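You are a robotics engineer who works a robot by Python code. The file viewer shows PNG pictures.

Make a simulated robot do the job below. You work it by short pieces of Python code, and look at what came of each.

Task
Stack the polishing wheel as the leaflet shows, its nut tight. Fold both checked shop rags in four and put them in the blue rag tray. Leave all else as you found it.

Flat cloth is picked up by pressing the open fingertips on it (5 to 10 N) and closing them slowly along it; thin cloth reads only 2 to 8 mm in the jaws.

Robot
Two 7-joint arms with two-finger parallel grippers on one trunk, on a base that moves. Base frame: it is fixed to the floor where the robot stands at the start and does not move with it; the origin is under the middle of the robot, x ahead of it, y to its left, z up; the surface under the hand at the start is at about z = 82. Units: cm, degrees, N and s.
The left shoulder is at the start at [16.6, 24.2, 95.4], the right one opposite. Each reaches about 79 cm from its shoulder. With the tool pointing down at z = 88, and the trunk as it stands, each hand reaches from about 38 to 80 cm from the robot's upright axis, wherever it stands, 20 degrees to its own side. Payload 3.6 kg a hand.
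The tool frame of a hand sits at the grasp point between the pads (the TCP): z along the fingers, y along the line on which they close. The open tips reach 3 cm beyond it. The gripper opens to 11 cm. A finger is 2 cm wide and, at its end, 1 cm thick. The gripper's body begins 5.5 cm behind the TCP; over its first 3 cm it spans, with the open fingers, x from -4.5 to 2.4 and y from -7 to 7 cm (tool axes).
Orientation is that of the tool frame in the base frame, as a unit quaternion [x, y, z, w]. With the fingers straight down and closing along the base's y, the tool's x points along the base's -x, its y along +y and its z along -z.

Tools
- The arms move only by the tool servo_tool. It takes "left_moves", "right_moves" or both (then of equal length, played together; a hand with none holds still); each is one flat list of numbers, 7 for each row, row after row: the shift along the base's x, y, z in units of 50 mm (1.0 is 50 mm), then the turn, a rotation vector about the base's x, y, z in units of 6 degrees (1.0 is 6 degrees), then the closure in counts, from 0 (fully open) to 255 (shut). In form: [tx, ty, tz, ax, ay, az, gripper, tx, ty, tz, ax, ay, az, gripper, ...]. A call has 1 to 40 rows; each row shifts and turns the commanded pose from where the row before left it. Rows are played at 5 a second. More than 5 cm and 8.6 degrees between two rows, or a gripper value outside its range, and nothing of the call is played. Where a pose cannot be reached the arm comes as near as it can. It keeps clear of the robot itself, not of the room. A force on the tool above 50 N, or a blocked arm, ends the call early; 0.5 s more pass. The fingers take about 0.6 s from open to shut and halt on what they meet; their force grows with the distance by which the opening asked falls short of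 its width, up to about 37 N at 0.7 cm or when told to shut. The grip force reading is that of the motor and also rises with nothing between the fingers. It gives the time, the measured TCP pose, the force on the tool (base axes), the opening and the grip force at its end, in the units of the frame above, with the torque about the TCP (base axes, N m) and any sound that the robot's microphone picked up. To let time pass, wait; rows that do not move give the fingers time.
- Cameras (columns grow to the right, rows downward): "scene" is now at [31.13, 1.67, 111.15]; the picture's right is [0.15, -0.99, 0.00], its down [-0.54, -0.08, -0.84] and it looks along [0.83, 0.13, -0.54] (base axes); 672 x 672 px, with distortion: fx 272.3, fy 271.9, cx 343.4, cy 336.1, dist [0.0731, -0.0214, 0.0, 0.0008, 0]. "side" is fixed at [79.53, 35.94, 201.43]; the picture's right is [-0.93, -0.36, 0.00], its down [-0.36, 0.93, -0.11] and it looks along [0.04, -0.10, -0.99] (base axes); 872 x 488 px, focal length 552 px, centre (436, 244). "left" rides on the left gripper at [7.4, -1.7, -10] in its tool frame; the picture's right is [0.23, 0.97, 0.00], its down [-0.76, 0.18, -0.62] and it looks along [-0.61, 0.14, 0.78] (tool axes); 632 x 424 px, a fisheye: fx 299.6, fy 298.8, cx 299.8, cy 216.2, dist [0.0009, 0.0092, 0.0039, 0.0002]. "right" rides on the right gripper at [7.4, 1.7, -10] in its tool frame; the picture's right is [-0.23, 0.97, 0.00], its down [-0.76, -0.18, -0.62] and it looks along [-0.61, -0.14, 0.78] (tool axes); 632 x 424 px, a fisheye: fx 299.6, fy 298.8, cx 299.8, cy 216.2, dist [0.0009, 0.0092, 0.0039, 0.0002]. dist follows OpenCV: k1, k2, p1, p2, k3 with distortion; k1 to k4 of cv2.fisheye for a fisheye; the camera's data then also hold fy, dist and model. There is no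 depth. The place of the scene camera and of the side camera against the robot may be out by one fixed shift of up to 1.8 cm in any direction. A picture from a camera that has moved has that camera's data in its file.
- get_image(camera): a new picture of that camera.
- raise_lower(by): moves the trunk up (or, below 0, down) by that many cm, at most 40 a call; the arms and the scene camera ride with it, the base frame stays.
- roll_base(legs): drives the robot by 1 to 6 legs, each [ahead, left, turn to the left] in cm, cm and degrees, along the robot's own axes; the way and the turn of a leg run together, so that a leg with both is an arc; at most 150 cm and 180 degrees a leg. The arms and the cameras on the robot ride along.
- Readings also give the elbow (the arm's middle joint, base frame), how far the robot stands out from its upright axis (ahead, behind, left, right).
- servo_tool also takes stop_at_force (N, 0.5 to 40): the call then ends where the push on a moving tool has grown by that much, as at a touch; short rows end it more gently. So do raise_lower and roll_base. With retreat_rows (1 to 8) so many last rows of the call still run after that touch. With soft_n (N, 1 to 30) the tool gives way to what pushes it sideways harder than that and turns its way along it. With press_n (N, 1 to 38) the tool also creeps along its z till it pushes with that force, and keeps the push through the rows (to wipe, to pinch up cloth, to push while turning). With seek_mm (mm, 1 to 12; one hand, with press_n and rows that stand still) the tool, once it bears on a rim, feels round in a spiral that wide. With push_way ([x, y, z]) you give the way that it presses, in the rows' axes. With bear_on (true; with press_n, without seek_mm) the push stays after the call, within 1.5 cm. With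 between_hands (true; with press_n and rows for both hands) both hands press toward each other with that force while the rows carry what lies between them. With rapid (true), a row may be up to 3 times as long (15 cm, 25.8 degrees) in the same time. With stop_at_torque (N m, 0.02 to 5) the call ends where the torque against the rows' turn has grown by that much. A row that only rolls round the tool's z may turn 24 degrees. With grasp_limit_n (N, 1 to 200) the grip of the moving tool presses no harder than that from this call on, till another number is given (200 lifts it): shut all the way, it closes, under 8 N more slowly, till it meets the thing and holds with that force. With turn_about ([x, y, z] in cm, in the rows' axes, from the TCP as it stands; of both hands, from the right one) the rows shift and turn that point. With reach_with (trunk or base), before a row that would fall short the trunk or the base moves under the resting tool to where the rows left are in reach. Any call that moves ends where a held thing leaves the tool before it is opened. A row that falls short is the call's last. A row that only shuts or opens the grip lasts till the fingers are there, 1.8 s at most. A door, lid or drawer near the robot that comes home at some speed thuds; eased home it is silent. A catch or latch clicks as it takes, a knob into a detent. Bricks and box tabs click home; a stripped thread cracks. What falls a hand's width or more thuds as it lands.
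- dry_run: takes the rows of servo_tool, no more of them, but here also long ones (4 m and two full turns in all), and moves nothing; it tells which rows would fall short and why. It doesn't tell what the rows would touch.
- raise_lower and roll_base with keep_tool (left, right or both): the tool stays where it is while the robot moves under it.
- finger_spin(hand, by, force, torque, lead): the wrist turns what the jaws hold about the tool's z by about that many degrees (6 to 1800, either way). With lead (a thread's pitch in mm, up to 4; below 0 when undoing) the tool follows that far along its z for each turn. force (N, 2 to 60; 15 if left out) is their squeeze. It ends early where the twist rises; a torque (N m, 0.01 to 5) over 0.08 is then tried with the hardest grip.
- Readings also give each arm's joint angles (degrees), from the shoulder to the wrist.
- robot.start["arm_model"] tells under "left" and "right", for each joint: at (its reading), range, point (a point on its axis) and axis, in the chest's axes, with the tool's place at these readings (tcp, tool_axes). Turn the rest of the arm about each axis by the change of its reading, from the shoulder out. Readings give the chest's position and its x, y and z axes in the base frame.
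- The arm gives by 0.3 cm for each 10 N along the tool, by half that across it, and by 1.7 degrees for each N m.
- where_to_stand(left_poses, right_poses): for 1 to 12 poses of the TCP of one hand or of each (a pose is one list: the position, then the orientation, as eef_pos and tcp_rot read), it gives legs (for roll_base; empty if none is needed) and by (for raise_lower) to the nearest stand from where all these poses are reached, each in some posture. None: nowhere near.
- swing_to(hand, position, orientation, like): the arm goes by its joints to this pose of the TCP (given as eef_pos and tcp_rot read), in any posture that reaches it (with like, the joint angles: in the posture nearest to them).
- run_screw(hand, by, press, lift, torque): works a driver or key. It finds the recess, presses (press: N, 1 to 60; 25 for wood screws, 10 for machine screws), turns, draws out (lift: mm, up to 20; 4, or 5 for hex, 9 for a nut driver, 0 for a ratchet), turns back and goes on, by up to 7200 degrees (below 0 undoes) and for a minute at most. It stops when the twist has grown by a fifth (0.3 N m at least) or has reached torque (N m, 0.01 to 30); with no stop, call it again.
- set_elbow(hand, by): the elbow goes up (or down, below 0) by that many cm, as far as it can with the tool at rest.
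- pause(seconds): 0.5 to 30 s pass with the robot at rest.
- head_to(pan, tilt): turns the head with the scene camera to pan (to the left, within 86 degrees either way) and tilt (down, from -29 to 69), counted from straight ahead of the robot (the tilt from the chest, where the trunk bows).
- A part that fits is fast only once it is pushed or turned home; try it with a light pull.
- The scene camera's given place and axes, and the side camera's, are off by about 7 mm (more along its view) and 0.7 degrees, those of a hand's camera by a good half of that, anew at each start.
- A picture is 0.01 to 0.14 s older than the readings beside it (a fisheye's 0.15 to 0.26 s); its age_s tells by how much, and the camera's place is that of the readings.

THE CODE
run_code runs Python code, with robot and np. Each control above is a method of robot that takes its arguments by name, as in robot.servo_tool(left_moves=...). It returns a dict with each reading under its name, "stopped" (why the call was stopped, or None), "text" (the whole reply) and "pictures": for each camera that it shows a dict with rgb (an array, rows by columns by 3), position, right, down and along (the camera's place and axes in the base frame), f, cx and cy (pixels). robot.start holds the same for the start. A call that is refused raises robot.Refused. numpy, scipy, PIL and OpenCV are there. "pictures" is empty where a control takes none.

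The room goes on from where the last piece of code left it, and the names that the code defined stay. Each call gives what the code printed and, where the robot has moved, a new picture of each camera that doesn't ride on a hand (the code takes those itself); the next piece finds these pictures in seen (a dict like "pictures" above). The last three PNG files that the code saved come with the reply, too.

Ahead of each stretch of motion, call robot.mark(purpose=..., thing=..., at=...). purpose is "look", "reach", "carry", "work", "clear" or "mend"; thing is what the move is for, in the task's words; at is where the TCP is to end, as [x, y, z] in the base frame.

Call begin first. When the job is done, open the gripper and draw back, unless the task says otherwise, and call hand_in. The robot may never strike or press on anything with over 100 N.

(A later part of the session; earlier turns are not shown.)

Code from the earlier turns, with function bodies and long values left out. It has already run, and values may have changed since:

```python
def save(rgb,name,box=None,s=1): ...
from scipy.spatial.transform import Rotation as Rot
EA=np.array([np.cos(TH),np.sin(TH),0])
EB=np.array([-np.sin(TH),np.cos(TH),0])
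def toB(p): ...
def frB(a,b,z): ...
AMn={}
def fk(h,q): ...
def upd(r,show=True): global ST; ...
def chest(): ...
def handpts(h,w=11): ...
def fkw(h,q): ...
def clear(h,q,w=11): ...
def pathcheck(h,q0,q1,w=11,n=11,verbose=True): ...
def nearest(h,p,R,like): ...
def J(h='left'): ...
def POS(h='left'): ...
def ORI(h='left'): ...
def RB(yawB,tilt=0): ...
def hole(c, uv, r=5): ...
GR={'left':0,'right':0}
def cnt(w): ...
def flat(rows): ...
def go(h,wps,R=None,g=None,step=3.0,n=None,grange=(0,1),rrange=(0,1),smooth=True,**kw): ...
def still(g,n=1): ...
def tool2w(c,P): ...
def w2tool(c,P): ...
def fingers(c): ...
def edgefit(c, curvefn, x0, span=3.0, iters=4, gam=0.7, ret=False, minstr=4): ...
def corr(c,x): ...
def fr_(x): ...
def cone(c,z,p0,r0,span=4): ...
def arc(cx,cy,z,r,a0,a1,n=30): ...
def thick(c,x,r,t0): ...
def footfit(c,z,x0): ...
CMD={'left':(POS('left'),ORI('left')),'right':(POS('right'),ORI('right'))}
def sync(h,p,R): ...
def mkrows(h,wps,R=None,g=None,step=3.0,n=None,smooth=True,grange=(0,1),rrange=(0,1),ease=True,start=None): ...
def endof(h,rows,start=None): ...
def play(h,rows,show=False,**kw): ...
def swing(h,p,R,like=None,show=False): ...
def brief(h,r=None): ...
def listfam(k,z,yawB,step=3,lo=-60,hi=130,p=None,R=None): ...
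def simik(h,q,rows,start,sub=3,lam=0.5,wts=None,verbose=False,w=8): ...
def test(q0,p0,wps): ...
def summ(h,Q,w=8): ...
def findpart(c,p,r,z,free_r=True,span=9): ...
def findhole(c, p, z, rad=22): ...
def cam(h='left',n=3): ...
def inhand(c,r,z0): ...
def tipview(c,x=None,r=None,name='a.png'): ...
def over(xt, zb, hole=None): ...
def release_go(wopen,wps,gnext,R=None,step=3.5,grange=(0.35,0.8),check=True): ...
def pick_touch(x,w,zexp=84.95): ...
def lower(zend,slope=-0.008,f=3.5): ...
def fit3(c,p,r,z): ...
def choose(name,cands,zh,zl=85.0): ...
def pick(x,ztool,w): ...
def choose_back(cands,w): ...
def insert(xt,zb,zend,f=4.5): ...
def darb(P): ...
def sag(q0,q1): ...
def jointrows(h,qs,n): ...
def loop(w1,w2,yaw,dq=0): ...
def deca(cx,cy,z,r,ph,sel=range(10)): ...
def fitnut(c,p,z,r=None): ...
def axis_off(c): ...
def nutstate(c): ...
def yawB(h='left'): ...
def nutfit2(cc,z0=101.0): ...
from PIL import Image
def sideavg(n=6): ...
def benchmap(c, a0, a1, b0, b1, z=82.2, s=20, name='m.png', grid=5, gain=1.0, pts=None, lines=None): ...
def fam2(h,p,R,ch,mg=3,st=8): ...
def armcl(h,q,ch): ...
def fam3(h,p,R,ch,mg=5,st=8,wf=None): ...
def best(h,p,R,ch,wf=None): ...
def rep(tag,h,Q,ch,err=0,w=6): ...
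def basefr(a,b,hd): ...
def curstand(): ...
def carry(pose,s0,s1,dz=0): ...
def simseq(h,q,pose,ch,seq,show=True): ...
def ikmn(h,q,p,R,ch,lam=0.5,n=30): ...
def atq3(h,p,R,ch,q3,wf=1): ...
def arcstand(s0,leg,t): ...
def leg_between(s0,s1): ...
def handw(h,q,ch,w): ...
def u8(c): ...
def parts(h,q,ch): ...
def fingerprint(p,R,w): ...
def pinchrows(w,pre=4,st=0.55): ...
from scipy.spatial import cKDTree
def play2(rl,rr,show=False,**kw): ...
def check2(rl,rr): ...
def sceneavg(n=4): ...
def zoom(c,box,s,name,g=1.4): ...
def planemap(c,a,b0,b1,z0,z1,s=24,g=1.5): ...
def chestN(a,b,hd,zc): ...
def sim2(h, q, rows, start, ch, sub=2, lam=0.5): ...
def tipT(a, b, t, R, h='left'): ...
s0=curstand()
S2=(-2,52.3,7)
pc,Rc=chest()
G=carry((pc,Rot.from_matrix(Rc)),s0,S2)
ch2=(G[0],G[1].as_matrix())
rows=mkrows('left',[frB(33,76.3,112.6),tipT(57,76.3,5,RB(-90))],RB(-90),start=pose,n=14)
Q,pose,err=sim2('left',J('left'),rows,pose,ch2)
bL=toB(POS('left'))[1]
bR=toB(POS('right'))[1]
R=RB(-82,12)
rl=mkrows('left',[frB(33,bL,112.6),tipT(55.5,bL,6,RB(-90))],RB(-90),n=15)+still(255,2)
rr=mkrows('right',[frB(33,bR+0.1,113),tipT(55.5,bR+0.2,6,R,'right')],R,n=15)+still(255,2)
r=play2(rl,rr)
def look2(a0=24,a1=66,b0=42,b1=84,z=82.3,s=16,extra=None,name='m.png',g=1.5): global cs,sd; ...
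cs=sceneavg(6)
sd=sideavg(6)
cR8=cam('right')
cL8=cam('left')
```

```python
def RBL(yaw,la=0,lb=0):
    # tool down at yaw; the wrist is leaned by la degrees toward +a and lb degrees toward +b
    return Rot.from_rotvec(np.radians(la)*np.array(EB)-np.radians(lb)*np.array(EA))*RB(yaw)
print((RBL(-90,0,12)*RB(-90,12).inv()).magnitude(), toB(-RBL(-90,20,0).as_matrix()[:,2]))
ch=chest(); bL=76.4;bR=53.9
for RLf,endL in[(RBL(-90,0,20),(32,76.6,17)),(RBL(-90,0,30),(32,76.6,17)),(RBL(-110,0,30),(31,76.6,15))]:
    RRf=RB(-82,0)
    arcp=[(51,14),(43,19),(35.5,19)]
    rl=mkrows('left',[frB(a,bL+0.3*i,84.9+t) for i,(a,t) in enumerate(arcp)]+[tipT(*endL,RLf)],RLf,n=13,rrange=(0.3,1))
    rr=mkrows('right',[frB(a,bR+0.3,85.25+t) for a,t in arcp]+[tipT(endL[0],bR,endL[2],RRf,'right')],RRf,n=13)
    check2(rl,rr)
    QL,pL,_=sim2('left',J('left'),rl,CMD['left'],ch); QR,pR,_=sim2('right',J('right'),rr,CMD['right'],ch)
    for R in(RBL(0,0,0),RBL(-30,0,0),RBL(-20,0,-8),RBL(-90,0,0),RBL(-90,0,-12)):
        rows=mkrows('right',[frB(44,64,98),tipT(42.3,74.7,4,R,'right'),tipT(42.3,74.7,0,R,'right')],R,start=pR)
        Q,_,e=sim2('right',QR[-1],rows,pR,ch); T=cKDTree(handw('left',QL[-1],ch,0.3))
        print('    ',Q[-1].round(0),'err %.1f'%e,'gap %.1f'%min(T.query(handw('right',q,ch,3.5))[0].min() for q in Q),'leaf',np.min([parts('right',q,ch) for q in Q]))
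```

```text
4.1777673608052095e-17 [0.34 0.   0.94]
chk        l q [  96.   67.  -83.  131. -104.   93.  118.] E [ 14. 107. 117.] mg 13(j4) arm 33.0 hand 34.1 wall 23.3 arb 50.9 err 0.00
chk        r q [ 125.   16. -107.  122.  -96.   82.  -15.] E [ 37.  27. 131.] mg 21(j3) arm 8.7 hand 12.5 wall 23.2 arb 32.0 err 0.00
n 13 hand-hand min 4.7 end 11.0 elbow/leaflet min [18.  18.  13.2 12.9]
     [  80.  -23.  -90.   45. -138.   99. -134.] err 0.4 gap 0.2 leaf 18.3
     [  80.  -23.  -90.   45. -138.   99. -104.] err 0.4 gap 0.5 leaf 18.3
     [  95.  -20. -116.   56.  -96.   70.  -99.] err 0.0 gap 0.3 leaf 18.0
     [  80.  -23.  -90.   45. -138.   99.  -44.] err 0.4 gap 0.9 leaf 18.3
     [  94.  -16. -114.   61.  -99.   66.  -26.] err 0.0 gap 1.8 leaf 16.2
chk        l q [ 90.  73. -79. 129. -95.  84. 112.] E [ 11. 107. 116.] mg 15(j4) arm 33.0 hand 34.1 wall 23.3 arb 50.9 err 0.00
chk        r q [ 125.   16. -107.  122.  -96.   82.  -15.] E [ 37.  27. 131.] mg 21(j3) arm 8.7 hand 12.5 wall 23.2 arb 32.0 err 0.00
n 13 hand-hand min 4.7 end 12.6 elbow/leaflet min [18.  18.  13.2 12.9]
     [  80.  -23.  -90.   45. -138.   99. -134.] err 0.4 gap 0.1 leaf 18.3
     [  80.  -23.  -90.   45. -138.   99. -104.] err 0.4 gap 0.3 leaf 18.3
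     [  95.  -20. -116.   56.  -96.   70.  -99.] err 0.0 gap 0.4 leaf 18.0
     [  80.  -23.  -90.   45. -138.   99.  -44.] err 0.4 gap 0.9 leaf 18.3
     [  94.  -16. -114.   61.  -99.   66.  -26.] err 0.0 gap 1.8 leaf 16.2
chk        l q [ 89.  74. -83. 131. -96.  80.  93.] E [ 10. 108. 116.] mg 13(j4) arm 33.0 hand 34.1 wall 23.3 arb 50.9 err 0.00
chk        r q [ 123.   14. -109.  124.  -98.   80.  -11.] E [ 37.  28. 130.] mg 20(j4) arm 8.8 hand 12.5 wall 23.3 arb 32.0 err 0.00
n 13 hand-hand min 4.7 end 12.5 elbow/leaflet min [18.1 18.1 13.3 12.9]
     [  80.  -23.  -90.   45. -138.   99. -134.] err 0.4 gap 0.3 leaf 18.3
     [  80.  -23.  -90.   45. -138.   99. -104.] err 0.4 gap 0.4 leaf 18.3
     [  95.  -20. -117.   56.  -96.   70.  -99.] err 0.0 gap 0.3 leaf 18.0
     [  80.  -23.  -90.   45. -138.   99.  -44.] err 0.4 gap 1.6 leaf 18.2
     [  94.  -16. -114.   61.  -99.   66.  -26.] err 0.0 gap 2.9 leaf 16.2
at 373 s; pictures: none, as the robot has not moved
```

```python
R=RB(-82,6)
rl=mkrows('left',[tipT(61.5,76.2,8,RB(-90))],RB(-90),n=6)+still(255,2)
rr=mkrows('right',[tipT(61.5,53.8,8,R,'right')],R,n=6)+still(255,2)
check2(rl,rr)
robot.mark(purpose='mend',thing='draw the red rag out flat so its near corners lie free',at=[float(x) for x in tipT(61.5,76.2,8,RB(-90))])
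r=play2(rl,rr)
cs=sceneavg(5); sd=sideavg(5)
_=zoom(cs,(265,285,425,440),6,'a.png',g=1.6)
_=benchmap(sd,32,58,50,80,z=82.3,s=32,gain=1.6,name='b.png')
```

```text
chk        l q [  96.    8.  -98.   34. -115.   99.   79.] E [ 33.  83. 116.] mg 31(j2) arm 33.1 hand 34.5 wall 16.8 arb 49.0 err 0.00
chk        r q [ 102.   -7. -121.   32.  -95.   95.  -84.] E [ 38.  39. 118.] mg 16(j2) arm 6.3 hand 15.1 wall 16.6 arb 28.4 err 0.00
n 8 hand-hand min 4.7 end 6.0 elbow/leaflet min [15.3 15.3 10.8 10.8]
left t 374.8 B [61.4  76.24 92.91] F [-0.8, -1.4, 0.0] M [0.01, -0.02, -0.03] w 0.25 gf 36.7 q [  96.    9.  -98.   35. -115.   99.   79.] E [ 33.  83. 116.] zc 118.02
right t 374.8 B [61.36 54.11 93.27] F [0.6, 2.0, 0.0] M [-0.08, -0.01, 0.03] w 0.14 gf 36.7 q [ 103.   -7. -127.   33.  -88.   93.  -83.] E [ 38.  39. 118.] zc 118.02
at 375 s; pictures: scene, side, a.png, b.png
```

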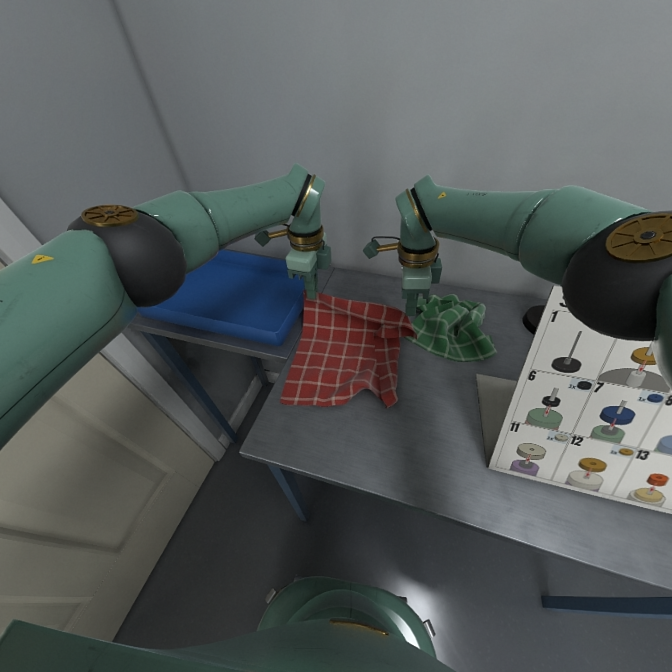

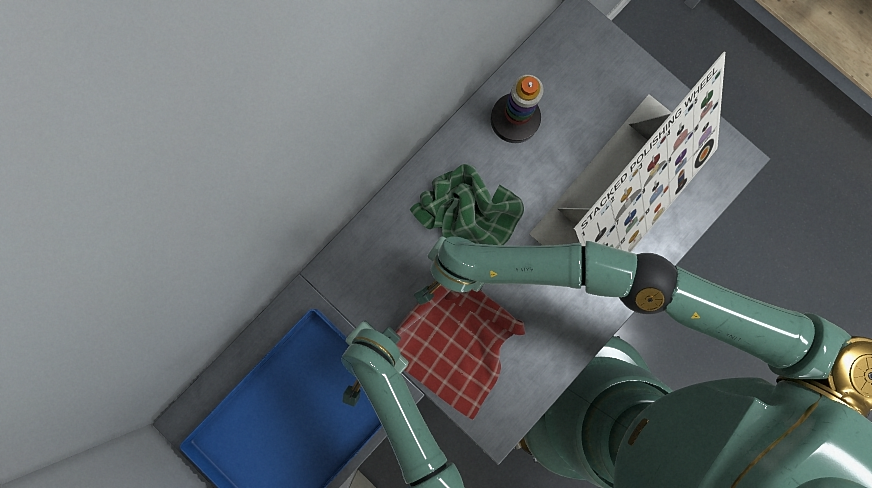

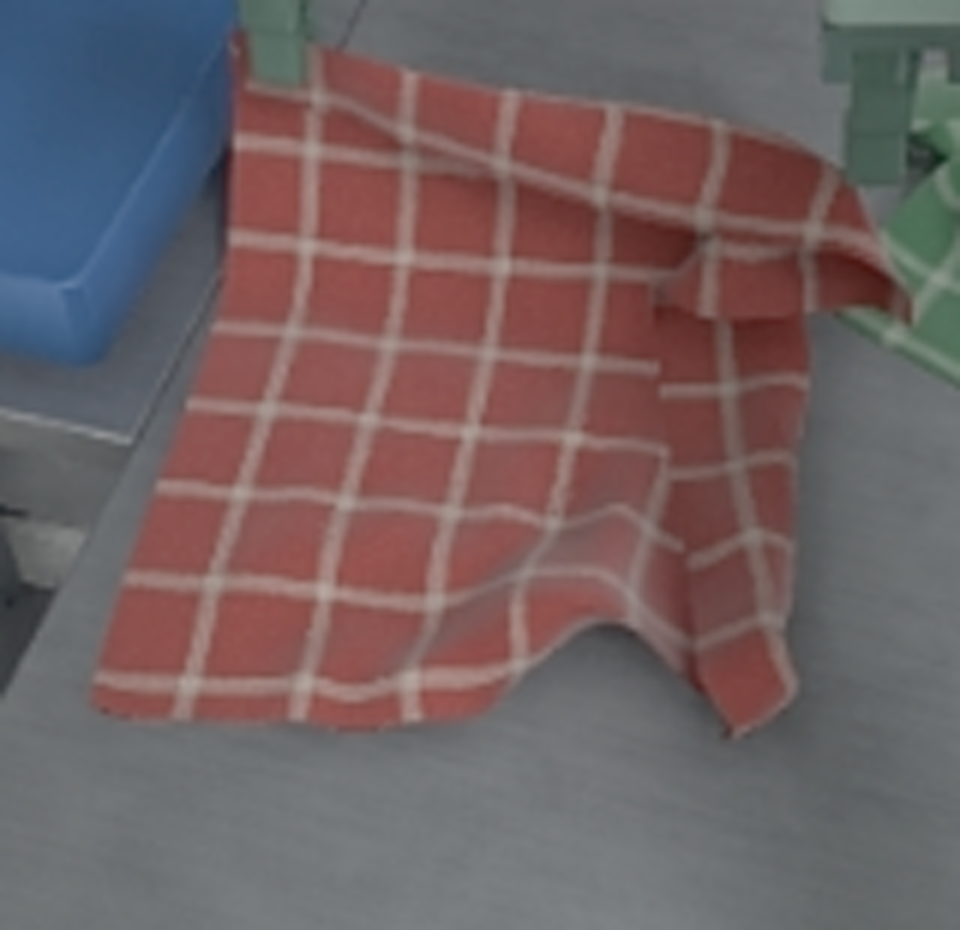

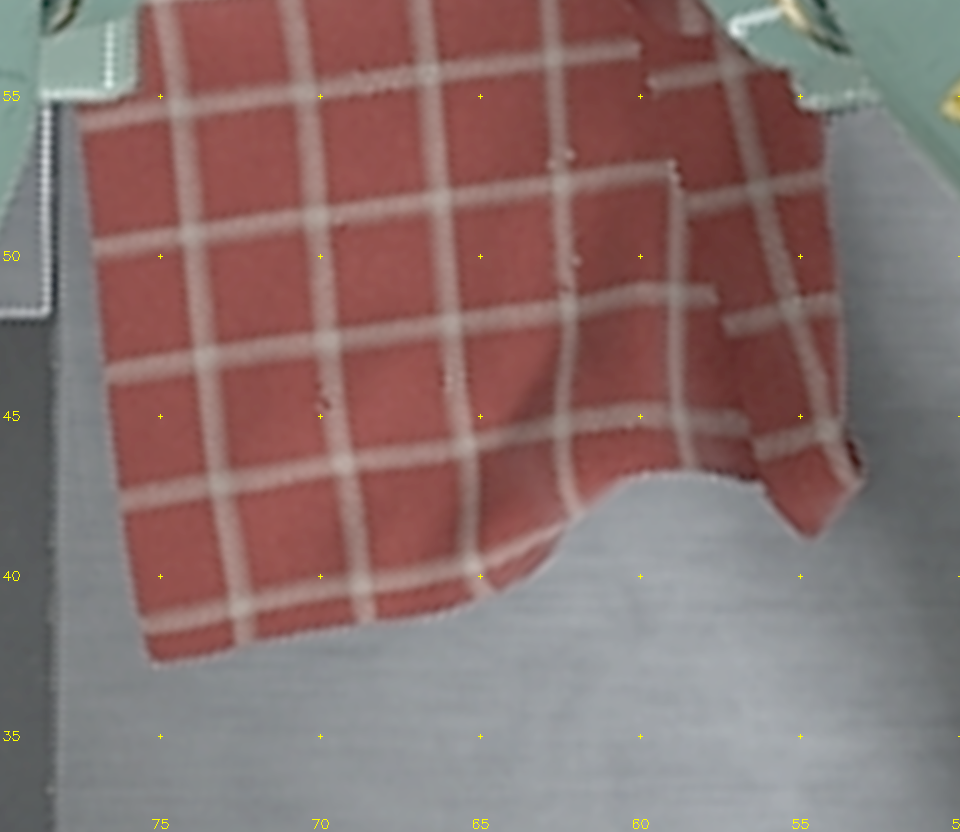

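```python
s0=curstand(); pc,Rc=chest()
def chat(S):
    G=carry((pc,Rot.from_matrix(Rc)),s0,S); return (G[0],G[1].as_matrix())
for S in[s0,(s0[0],58,7),(s0[0],52.5,15),(s0[0],58,10)]:
    ch=chat(S); print(np.round(S,1))
    for R,nm in((RB(-90),'-90'),(RB(0),'0'),(RB(-90,-8),'-90 lean8')):
        f=fam3('right',tipT(39.2,73.3,0,R,'right'),R,ch,mg=0,wf=1,st=6)
        if f: k=max(f,key=lambda s:s['m']); print('   ',nm,k['q'].round(0),round(k['m']))
        else: print('   ',nm,None)
ch=chest(); R=RB(-90); R0=RB(0)
for Rg in(R,R0):
    rows=mkrows('right',[frB(56,55,95),frB(44,66,94),tipT(39.2,73.3,4,Rg,'right'),tipT(39.2,73.3,0,Rg,'right')],Rg)
    Q,_,e=sim2('right',J('right'),rows,CMD['right'],ch); rep('to corner','right',Q,ch,e)
    T=cKDTree(handw('left',J('left'),ch,0.3)); print(min(T.query(handw('right',q,ch,3.5))[0].min() for q in Q))
    p,R_,pts=fkw('right',Q[-1]); print([toB(x).round(0) for x in pts]); print([toB(x).round(0) for x in fkw('left',J('left'))[2]])
```

```text
[-1.4 52.5  7. ]
    -90 [  78.  -18.  -90.   58. -142.  103.  -38.] 5
    0 [  78.  -18.  -90.   58. -142.  103. -128.] 5
    -90 lean8 [  78.  -12.  -90.   68. -138.   94.  -31.] 11
[-1.4 58.   7. ]
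    -90 [  78.   -6.  -90.   75. -144.  105.  -34.] 17
    0 [  78.   -6.  -90.   75. -144.  105. -124.] 17
    -90 lean8 [  77.   -1.  -90.   83. -140.   95.  -28.] 22
[-1.4 52.5 15. ]
    -90 [  79.   -7.  -90.   71. -142.  103.  -30.] 16
    0 [  79.   -7.  -90.   71. -142.  103. -120.] 16
    -90 lean8 [  78.   -0.  -90.   79. -139.   94.  -23.] 23
[-1.4 58.  10. ]
    -90 [  83.   -3.  -96.   79. -135.   99.  -26.] 20
    0 [  83.   -3.  -96.   79. -135.   99. -116.] 20
    -90 lean8 [  83.    3.  -96.   87. -133.   89.  -21.] 26
to corner  r q [  97.  -23. -119.   58.  -97.   77.  -26.] E [ 34.  47. 116.] mg 0(j2) arm 7.3 hand 14.4 wall 18.0 arb 29.0 err 0.00
3.384402375985837
[array([  8.,  36., 118.]), array([  9.,  29., 118.]), array([ 17.,  34., 118.]), array([ 34.,  47., 116.]), array([ 38.,  56., 112.]), array([ 39.,  73., 104.]), array([39., 73., 99.])]
[array([  3.,  71., 118.]), array([  3.,  77., 118.]), array([ 12.,  80., 117.]), array([ 33.,  83., 116.]), array([ 43.,  83., 115.]), array([ 61.,  76., 112.]), array([ 61.,  76., 107.])]
to corner  r q [  97.  -23. -118.   58.  -98.   78. -116.] E [ 34.  47. 116.] mg 0(j2) arm 7.4 hand 13.3 wall 18.0 arb 29.1 err 0.00
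5.446442208094421
[array([  8.,  36., 118.]), array([  9.,  29., 118.]), array([ 17.,  34., 117.]), array([ 34.,  47., 116.]), array([ 38.,  56., 112.]), array([ 39.,  73., 104.]), array([39., 73., 99.])]
[array([  3.,  71., 118.]), array([  3.,  77., 118.]), array([ 12.,  80., 117.]), array([ 33.,  83., 116.]), array([ 43.,  83., 115.]), array([ 61.,  76., 112.]), array([ 61.,  76., 107.])]
at 375 s; pictures: none, as the robot has not moved
```

```python
ch=chest(); Rg=RB(-165)
rr=still(cnt(3.2),2); GR['right']=cnt(3.2)
rr+=mkrows('right',[frB(55,53.5,96),frB(43,62,96),tipT(39.0,73.4,4,Rg,'right'),tipT(39.0,73.4,0,Rg,'right')],Rg,step=3.2); GR['right']=255
rl=still(255,2)+mkrows('left',[tipT(60,76.4,7,RB(-100))],RB(-100),n=5)
check2(rl,rr)
n=len(rr); rl=rl+still(255,n-len(rl))
r=robot.dry_run(left_moves=flat(rl),right_moves=flat(rr)); print(r['text'][:1500])
```

```text
chk        l q [  95.   14.  -99.   45. -115.   97.   75.] E [ 33.  86. 115.] mg 31(j2) arm 33.9 hand 35.3 wall 16.8 arb 49.1 err 0.00
chk        r q [  96.  -22. -116.   59. -102.   80.   49.] E [ 34.  47. 115.] mg 1(j2) arm 6.6 hand 12.8 wall 16.7 arb 28.5 err 0.00
n 18 hand-hand min 2.7 end 3.7 elbow/leaflet min [15.5 15.5 11.1 11.1]
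every row is in reach
at 375 s; pictures: scene, side
```

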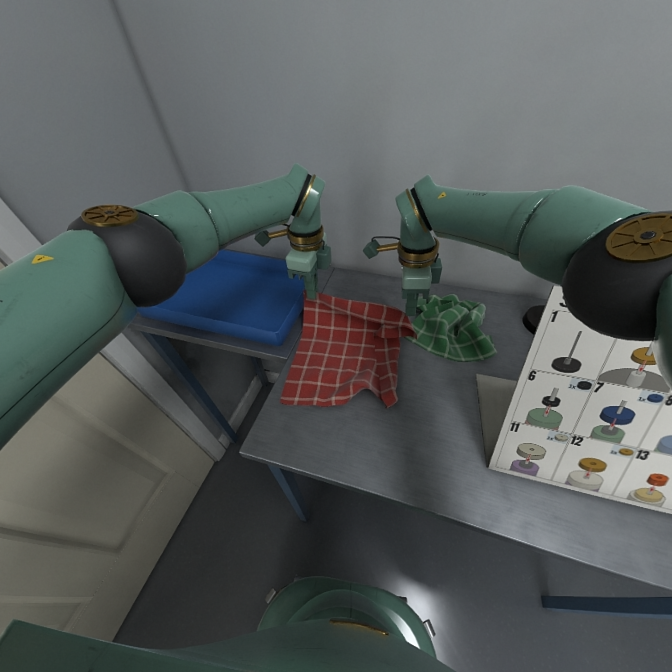

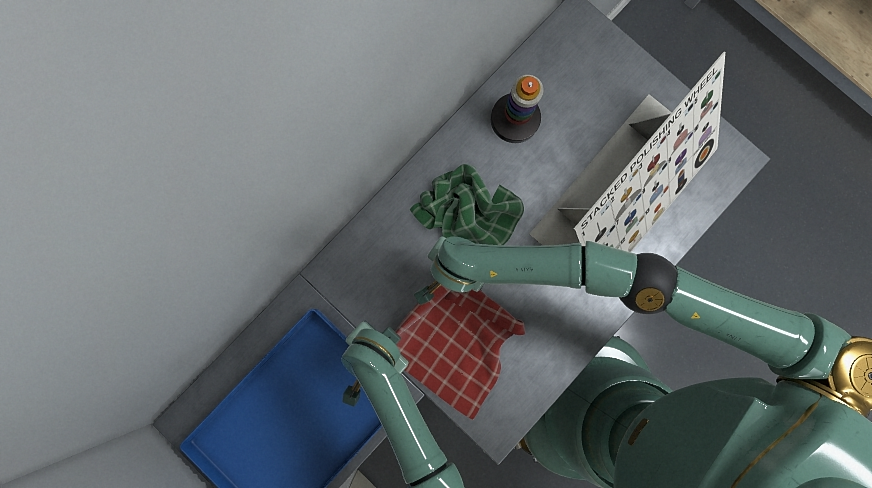

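```python
Rg=RB(-172.5); w=3.2
rr=mkrows('right',[frB(57,54.2,93.5),frB(50,55,96),frB(41.5,64,95),tipT(39.05,73.4,3.5,Rg,'right')],Rg,n=16,rrange=(0.15,0.9))
for i,x in enumerate(rr): x[6]=255 if i<1 else cnt(w)
rr+=still(cnt(w),1)
check2([],rr)
robot.mark(purpose='mend',thing='take the red rag at its true near left corner',at=[float(x) for x in tipT(39.05,73.4,0,Rg,'right')])
r=play('right',rr)
cR9=cam('right'); save(cR9['rgb'],'hr.png',s=1.5)
_=benchmap(u8(cR9),33,47,66,80,z=82.3,s=45,gain=1.4,grid=2,lines=fingerprint(POS('right'),ORI('right'),w))
```

```text
chk        l q [  96.    8.  -98.   34. -115.   99.   79.] E [ 33.  83. 116.] mg 31(j2) arm 34.2 hand 35.4 wall 16.8 arb 49.1 err 0.00
chk        r q [ 101.  -21. -114.   62. -100.   82.   56.] E [ 35.  46. 117.] mg 2(j2) arm 7.0 hand 13.3 wall 18.1 arb 29.0 err 0.00
n 17 hand-hand min 5.4 end 5.4 elbow/leaflet min [16.1 16.1 11.5 11.4]
Traceback (most recent call last):
  File "code154", line 7, in <module>
    r=play('right',rr)
  File "code32", line 23, in play
    p,R=endof(h,rows); r=upd(robot.servo_tool(**{h+'_moves':flat(rows)},**kw),show); GR[h]=rows[-1][6]; sync(h,p,R); brief(h,r); return r
                             ~~~~~~~~~~~~~~~~^^^^^^^^^^^^^^^^^^^^^^^^^^^^^^^^
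Refused: row 6 steps farther than a row can; nothing moved
at 375 s; pictures: scene, side
```

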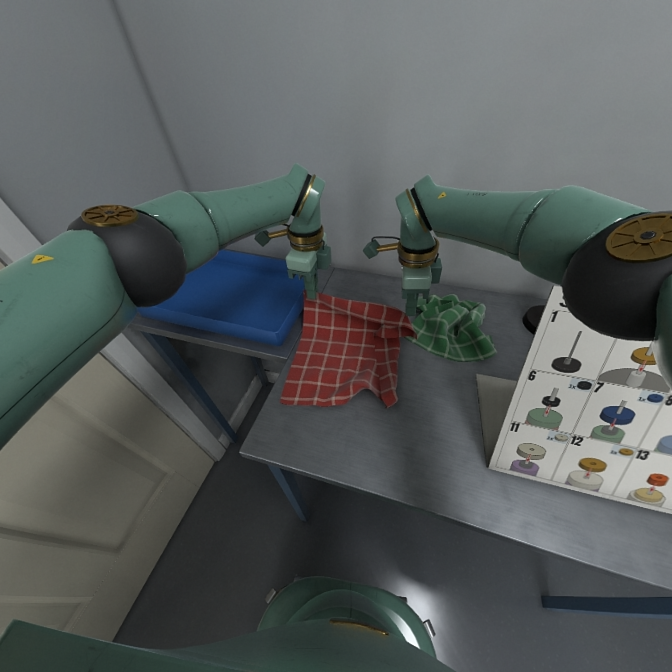

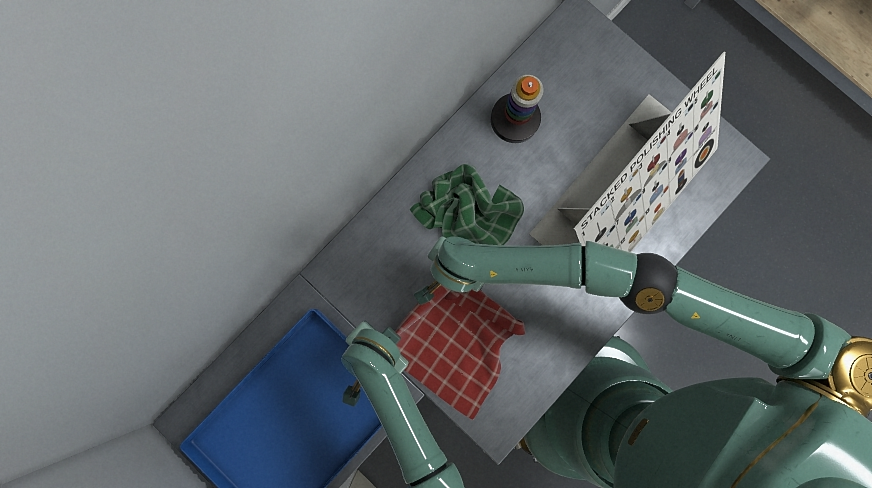

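```python
rr=mkrows('right',[frB(57,54.2,93.5),frB(50,55,96),frB(41.5,64,95),tipT(39.05,73.4,3.5,Rg,'right')],Rg,n=16,rrange=(0.04,1))
for i,x in enumerate(rr): x[6]=255 if i<1 else cnt(w)
rr+=still(cnt(w),1)
print(max(np.linalg.norm(x[3:6])*6 for x in rr),max(np.linalg.norm(x[:3])*5 for x in rr))
check2([],rr)
r=play('right',rr)
cR9=cam('right'); save(cR9['rgb'],'hr.png',s=1.5)
_=benchmap(u8(cR9),33,47,66,80,z=82.3,s=45,gain=1.4,grid=2,lines=fingerprint(POS('right'),ORI('right'),w))
```

```text
7.354514641629622 3.08042191650006
chk        l q [  96.    8.  -98.   34. -115.   99.   79.] E [ 33.  83. 116.] mg 31(j2) arm 34.2 hand 35.4 wall 16.8 arb 49.1 err 0.00
chk        r q [ 101.  -21. -114.   62.  -99.   82.   56.] E [ 35.  46. 118.] mg 2(j2) arm 7.0 hand 13.1 wall 18.1 arb 29.0 err 0.00
n 17 hand-hand min 5.4 end 5.4 elbow/leaflet min [16.1 16.1 11.5 11.4]
right t 378.7 B [38.96 73.36 88.76] F [-0.2, 1.2, -0.1] M [-0.17, -0.03, 0.0] w 3.17 gf 0.1 q [ 101.  -21. -114.   62.  -99.   82.   56.] E [ 35.  46. 118.] zc 118.02
at 379 s; pictures: scene, side, hr.png, m.png
```

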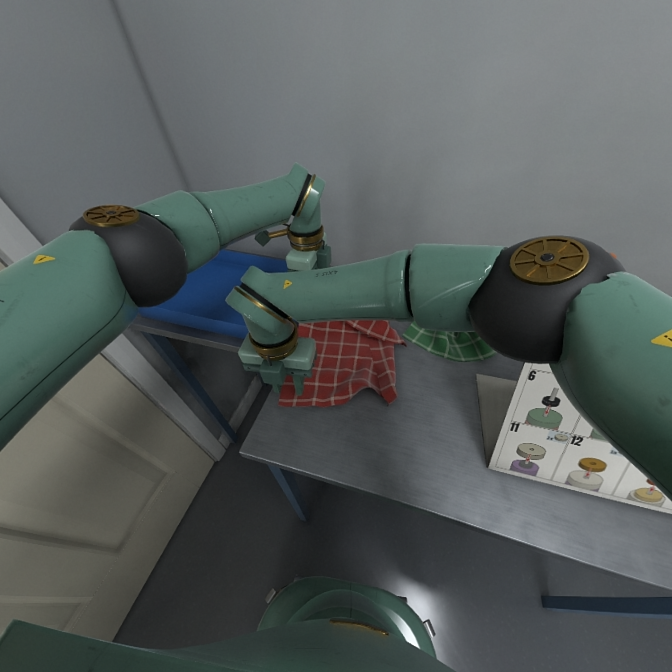

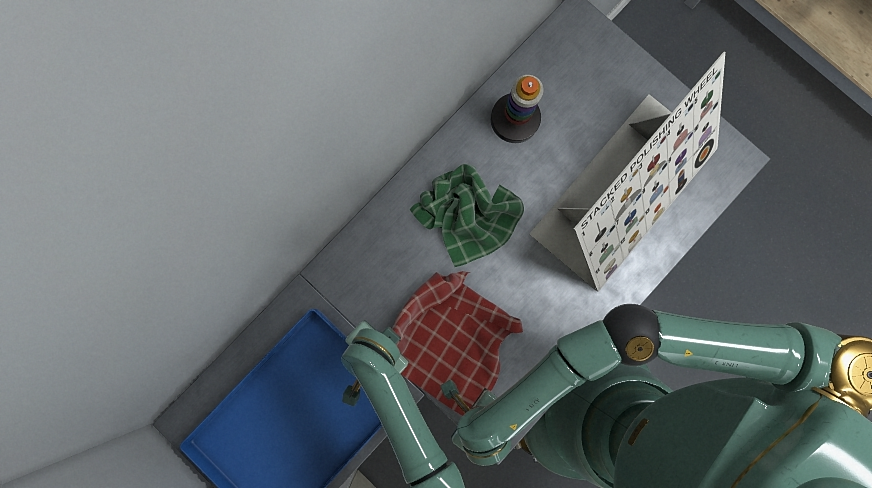

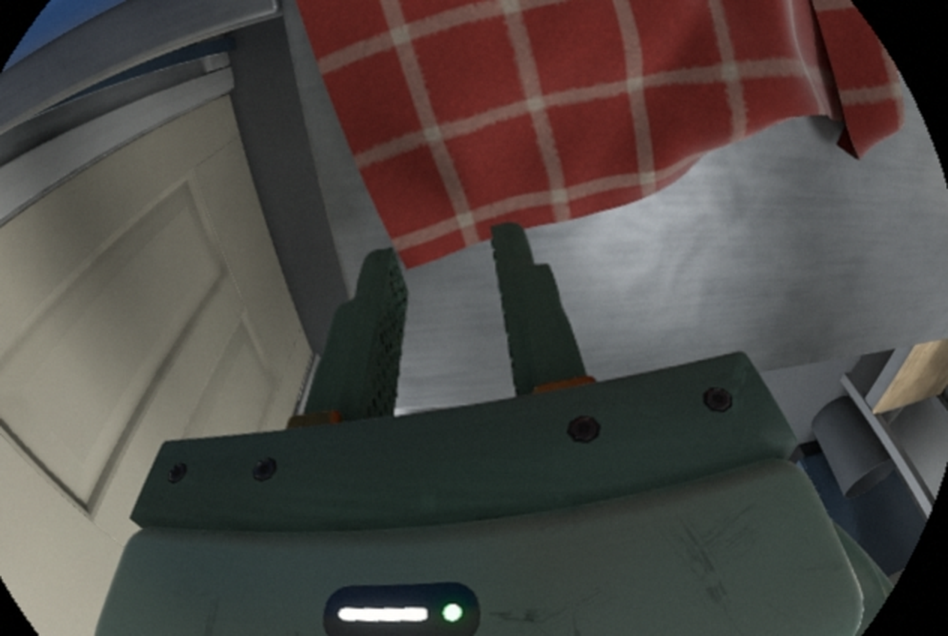

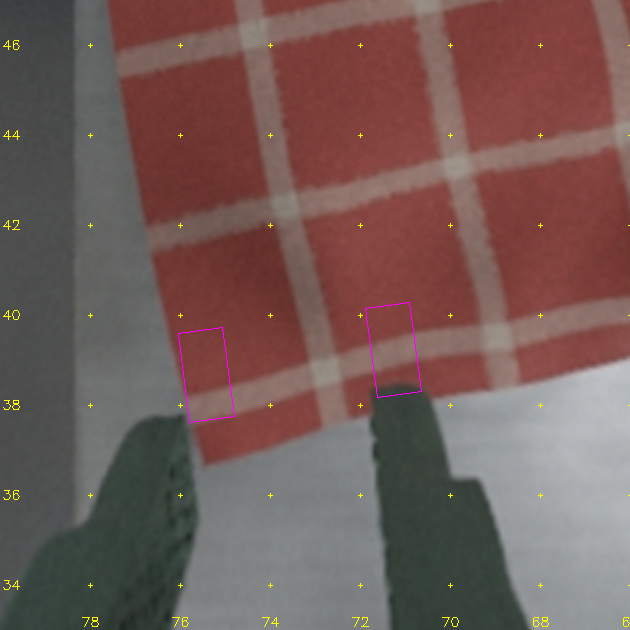

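```python
Rg=RB(-170)
rr=mkrows('right',[frB(38.9,73.55,85.75)],Rg,step=1.4); check2([],rr)
r=play('right',rr)
robot.mark(purpose='work',thing='pinch the red rag at its true corner',at=[float(x) for x in frB(38.9,73.55,85.2)])
r=play('right',pinchrows(w),press_n=6)
cR10=cam('right'); _=zoom(cR10,(180,40,440,240),4,'hr.png',g=1.5)
```

```text
chk        l q [  96.    8.  -98.   34. -115.   99.   78.] E [ 33.  83. 116.] mg 31(j2) arm 34.2 hand 35.5 wall 16.8 arb 49.1 err 0.00
chk        r q [  97.  -23. -116.   59. -100.   79.   54.] E [ 34.  47. 115.] mg 0(j2) arm 14.2 hand 28.8 wall 35.9 arb 52.7 err 0.00
n 3 hand-hand min 5.4 end 5.5 elbow/leaflet min [19.7 19.7 19.7 22. ]
right t 379.8 B [38.85 73.52 85.69] F [-0.3, 0.6, 0.3] M [-0.09, -0.04, 0.0] w 3.17 gf 0.0 q [  97.  -23. -117.   59. -100.   79.   54.] E [ 34.  47. 115.] zc 118.02
right t 382.5 B [38.82 73.58 85.25] F [0.2, 0.4, 6.4] M [-0.13, 0.0, -0.01] w 0.14 gf 37.7 q [  96.  -23. -117.   58. -100.   79.   54.] E [ 34.  47. 115.] zc 118.02
at 383 s; pictures: scene, side, hr.png
```

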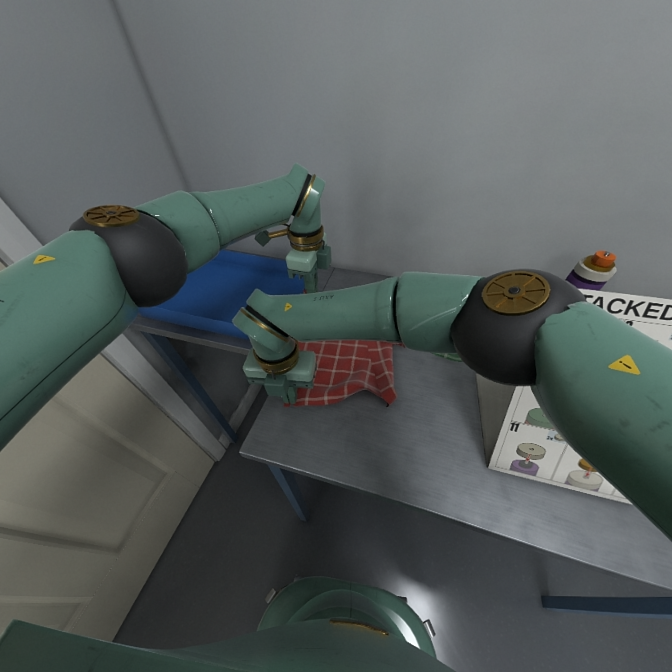

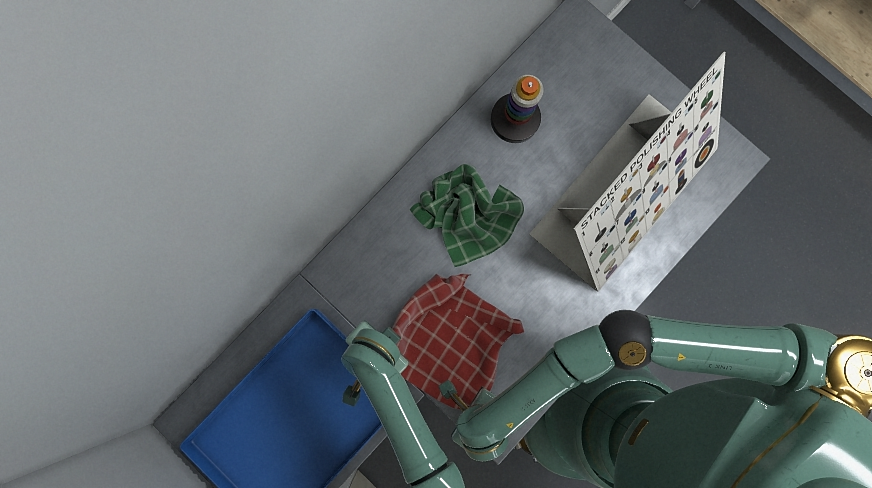

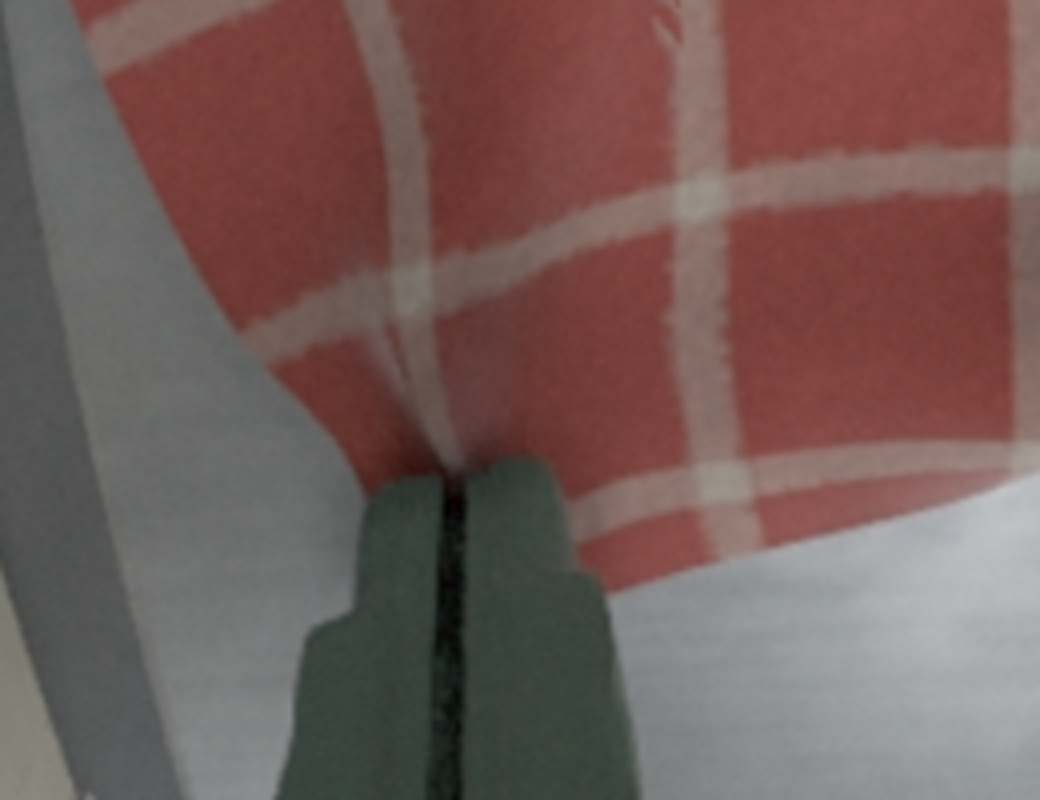

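```python
def rows_from(h,poses,g=255):
    p,R=CMD[h]; rows=[]
    for q,Q in poses:
        rows.append(list((q-p)/5)+list(np.degrees((Q*R.inv()).as_rotvec())/6)+[g]); p,R=q,Q
    return rows
def ease(t): return 0.5*t+0.5*(3*t**2-2*t**3)
def slerp(R0,R1,s): return Rot.from_rotvec((R1*R0.inv()).as_rotvec()*s)*R0
def pairlift(endL,endR,RL,RR,n,zpow=0.7,lag=0.1):
    A0,B0=toB(CMD['left'][0]),toB(CMD['right'][0]); A1,B1=np.array(endL,float),np.array(endR,float)
    m0,m1=(A0+B0)[:2]/2,(A1+B1)[:2]/2; d0,d1=(B0-A0),(B1-A1)
    t0,t1=np.arctan2(d0[1],d0[0]),np.arctan2(d1[1],d1[0]); t1=t0+(t1-t0+np.pi)%(2*np.pi)-np.pi
    L0,L1=np.linalg.norm(d0),np.linalg.norm(d1); PL=[];PR=[]
    for i in range(1,n+1):
        s=ease(i/n); sz=1-(1-s)**(1/zpow); sx=s**(1+3*lag)
        zl=A0[2]+(A1[2]-A0[2])*sz; zr=B0[2]+(B1[2]-B0[2])*sz; L=L0+(L1-L0)*s; hl=np.sqrt(L*L-(zl-zr)**2)
        m=m0+(m1-m0)*sx; th=t0+(t1-t0)*sx; d=hl/2*np.array([np.cos(th),np.sin(th)])
        PL.append((frB(*(m-d),zl),slerp(CMD['left'][1],RL,sx))); PR.append((frB(*(m+d),zr),slerp(CMD['right'][1],RR,sx)))
    return rows_from('left',PL),rows_from('right',PR)
rl,rr=pairlift((32,75.8,116),(32,50.5,116.3),RB(-175),RB(-88),20)
print([ (round(max(np.linalg.norm(x[3:6])*6 for x in k),1),round(max(np.linalg.norm(x[:3])*5 for x in k),1)) for k in(rl,rr)])
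for i in range(0,21,4): print(toB(endof('left',rl[:i])[0]).round(0),toB(endof('right',rr[:i])[0]).round(0))
rl+=still(255,4); rr+=still(255,4); check2(rl,rr)
robot.mark(purpose='work',thing='lift the red rag by two true corners so that it hangs open',at=[float(x) for x in frB(32,75.8,116)])
r=play2(rl,rr)
cs=sceneavg(4); sd=sideavg(4)
Image.fromarray(planemap(cs,32.3,44,82,78,118,22)).save('m.png')
```

```text
[(np.float64(5.8), np.float64(2.6)), (np.float64(5.6), np.float64(2.8))]
[62. 76. 93.] [39. 74. 85.]
[60. 77. 98.] [37. 71. 92.]
[ 56.  78. 104.] [ 35.  66. 100.]
[ 48.  78. 110.] [ 33.  59. 109.]
[ 39.  77. 114.] [ 32.  53. 114.]
[ 32.  76. 116.] [ 32.  50. 116.]
chk        l q [ 132.   49.  -93.  122. -100.  120.   32.] E [ 19. 101. 130.] mg 22(j4) arm 34.4 hand 34.6 wall 16.9 arb 49.2 err 0.00
chk        r q [138.  25. -95. 117. -85. 102. -28.] E [ 33.  22. 136.] mg 1(j2) arm 13.9 hand 18.7 wall 36.1 arb 46.6 err 0.00
n 24 hand-hand min 5.6 end 8.3 elbow/leaflet min [19.4 19.4 19.4 21.4]
left t 387.4 B [ 31.94  75.84 116.05] F [-0.5, -0.3, 0.2] M [0.02, -0.05, 0.04] w 0.25 gf 37.3 q [ 132.   49.  -92.  122. -100.  120.   32.] E [ 19. 101. 130.] zc 118.02
right t 387.4 B [ 32.01  50.47 116.17] F [0.1, 1.0, -0.3] M [-0.11, 0.01, -0.04] w 0.14 gf 36.8 q [138.  25. -95. 118. -85. 102. -28.] E [ 33.  22. 136.] zc 118.02
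at 388 s; pictures: scene, side, m.png
```

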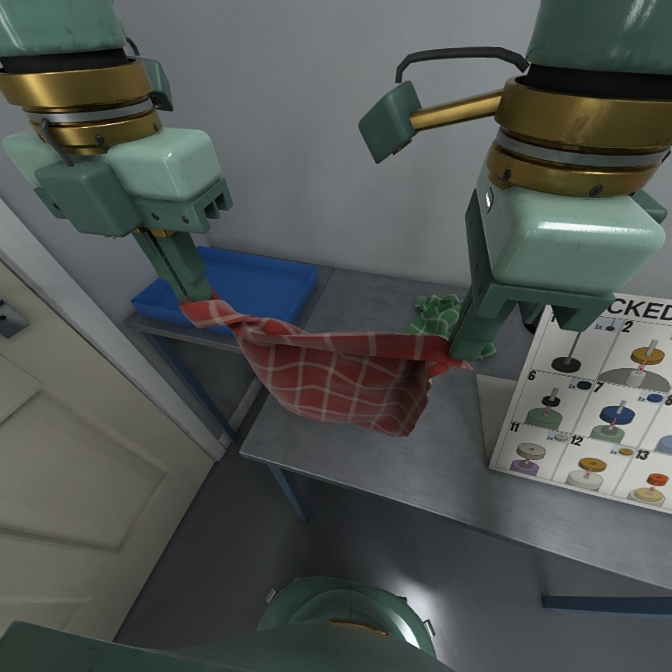

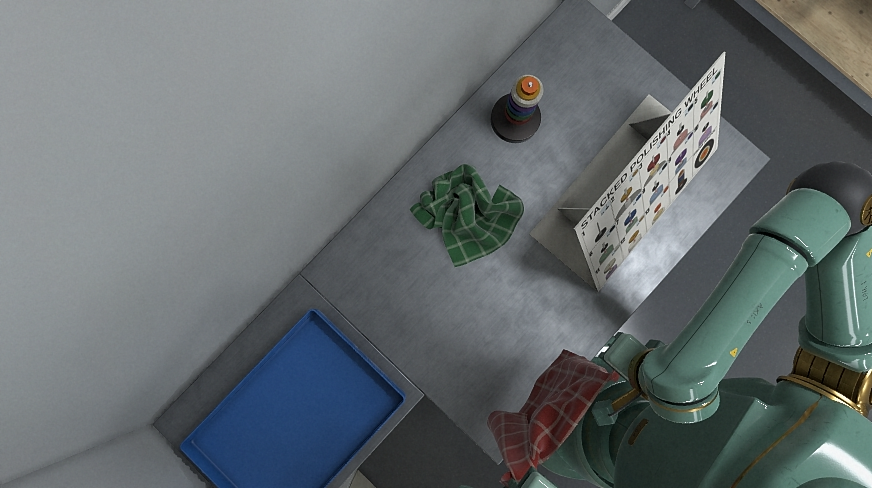

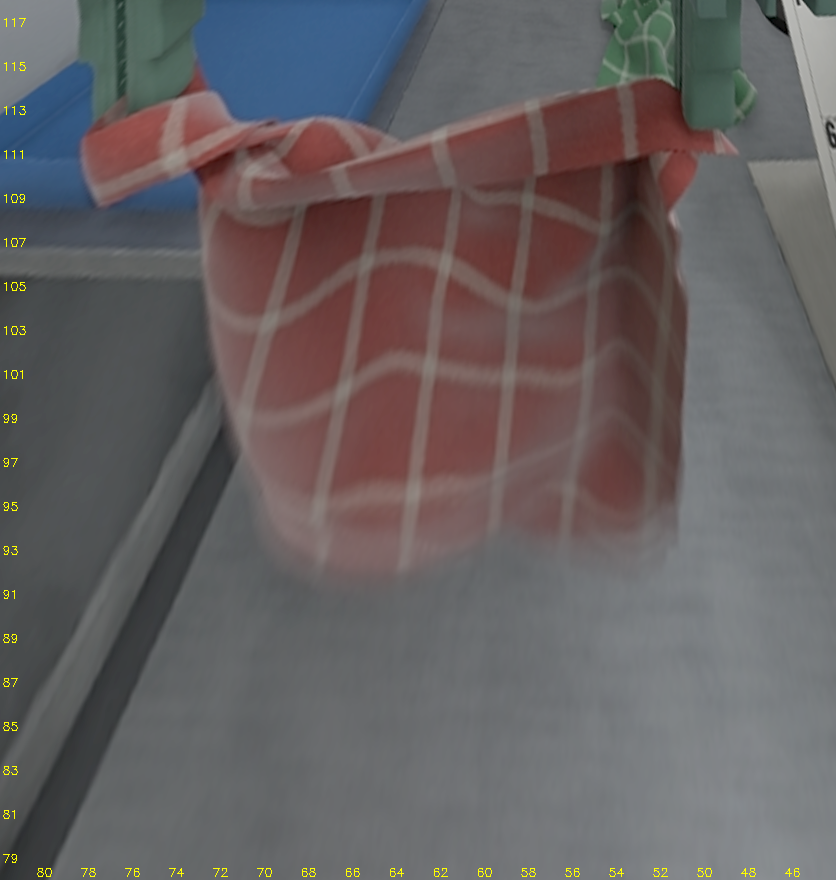

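```python
cs=sceneavg(6); sd=sideavg(6)
_=zoom(cs,(160,270,490,450),4,'a.png',g=1.6)
_=zoom(sd,(470,335,640,488),6,'b.png',g=1.7)
cR8=cam('right'); cL8=cam('left')
Image.fromarray(np.vstack([zoom(cR8,(100,0,500,220),3,None,g=1.6),zoom(cL8,(120,0,520,220),3,None,g=1.8)])).save('c.png')
```

```text
at 389 s; pictures: a.png, b.png, c.png
```

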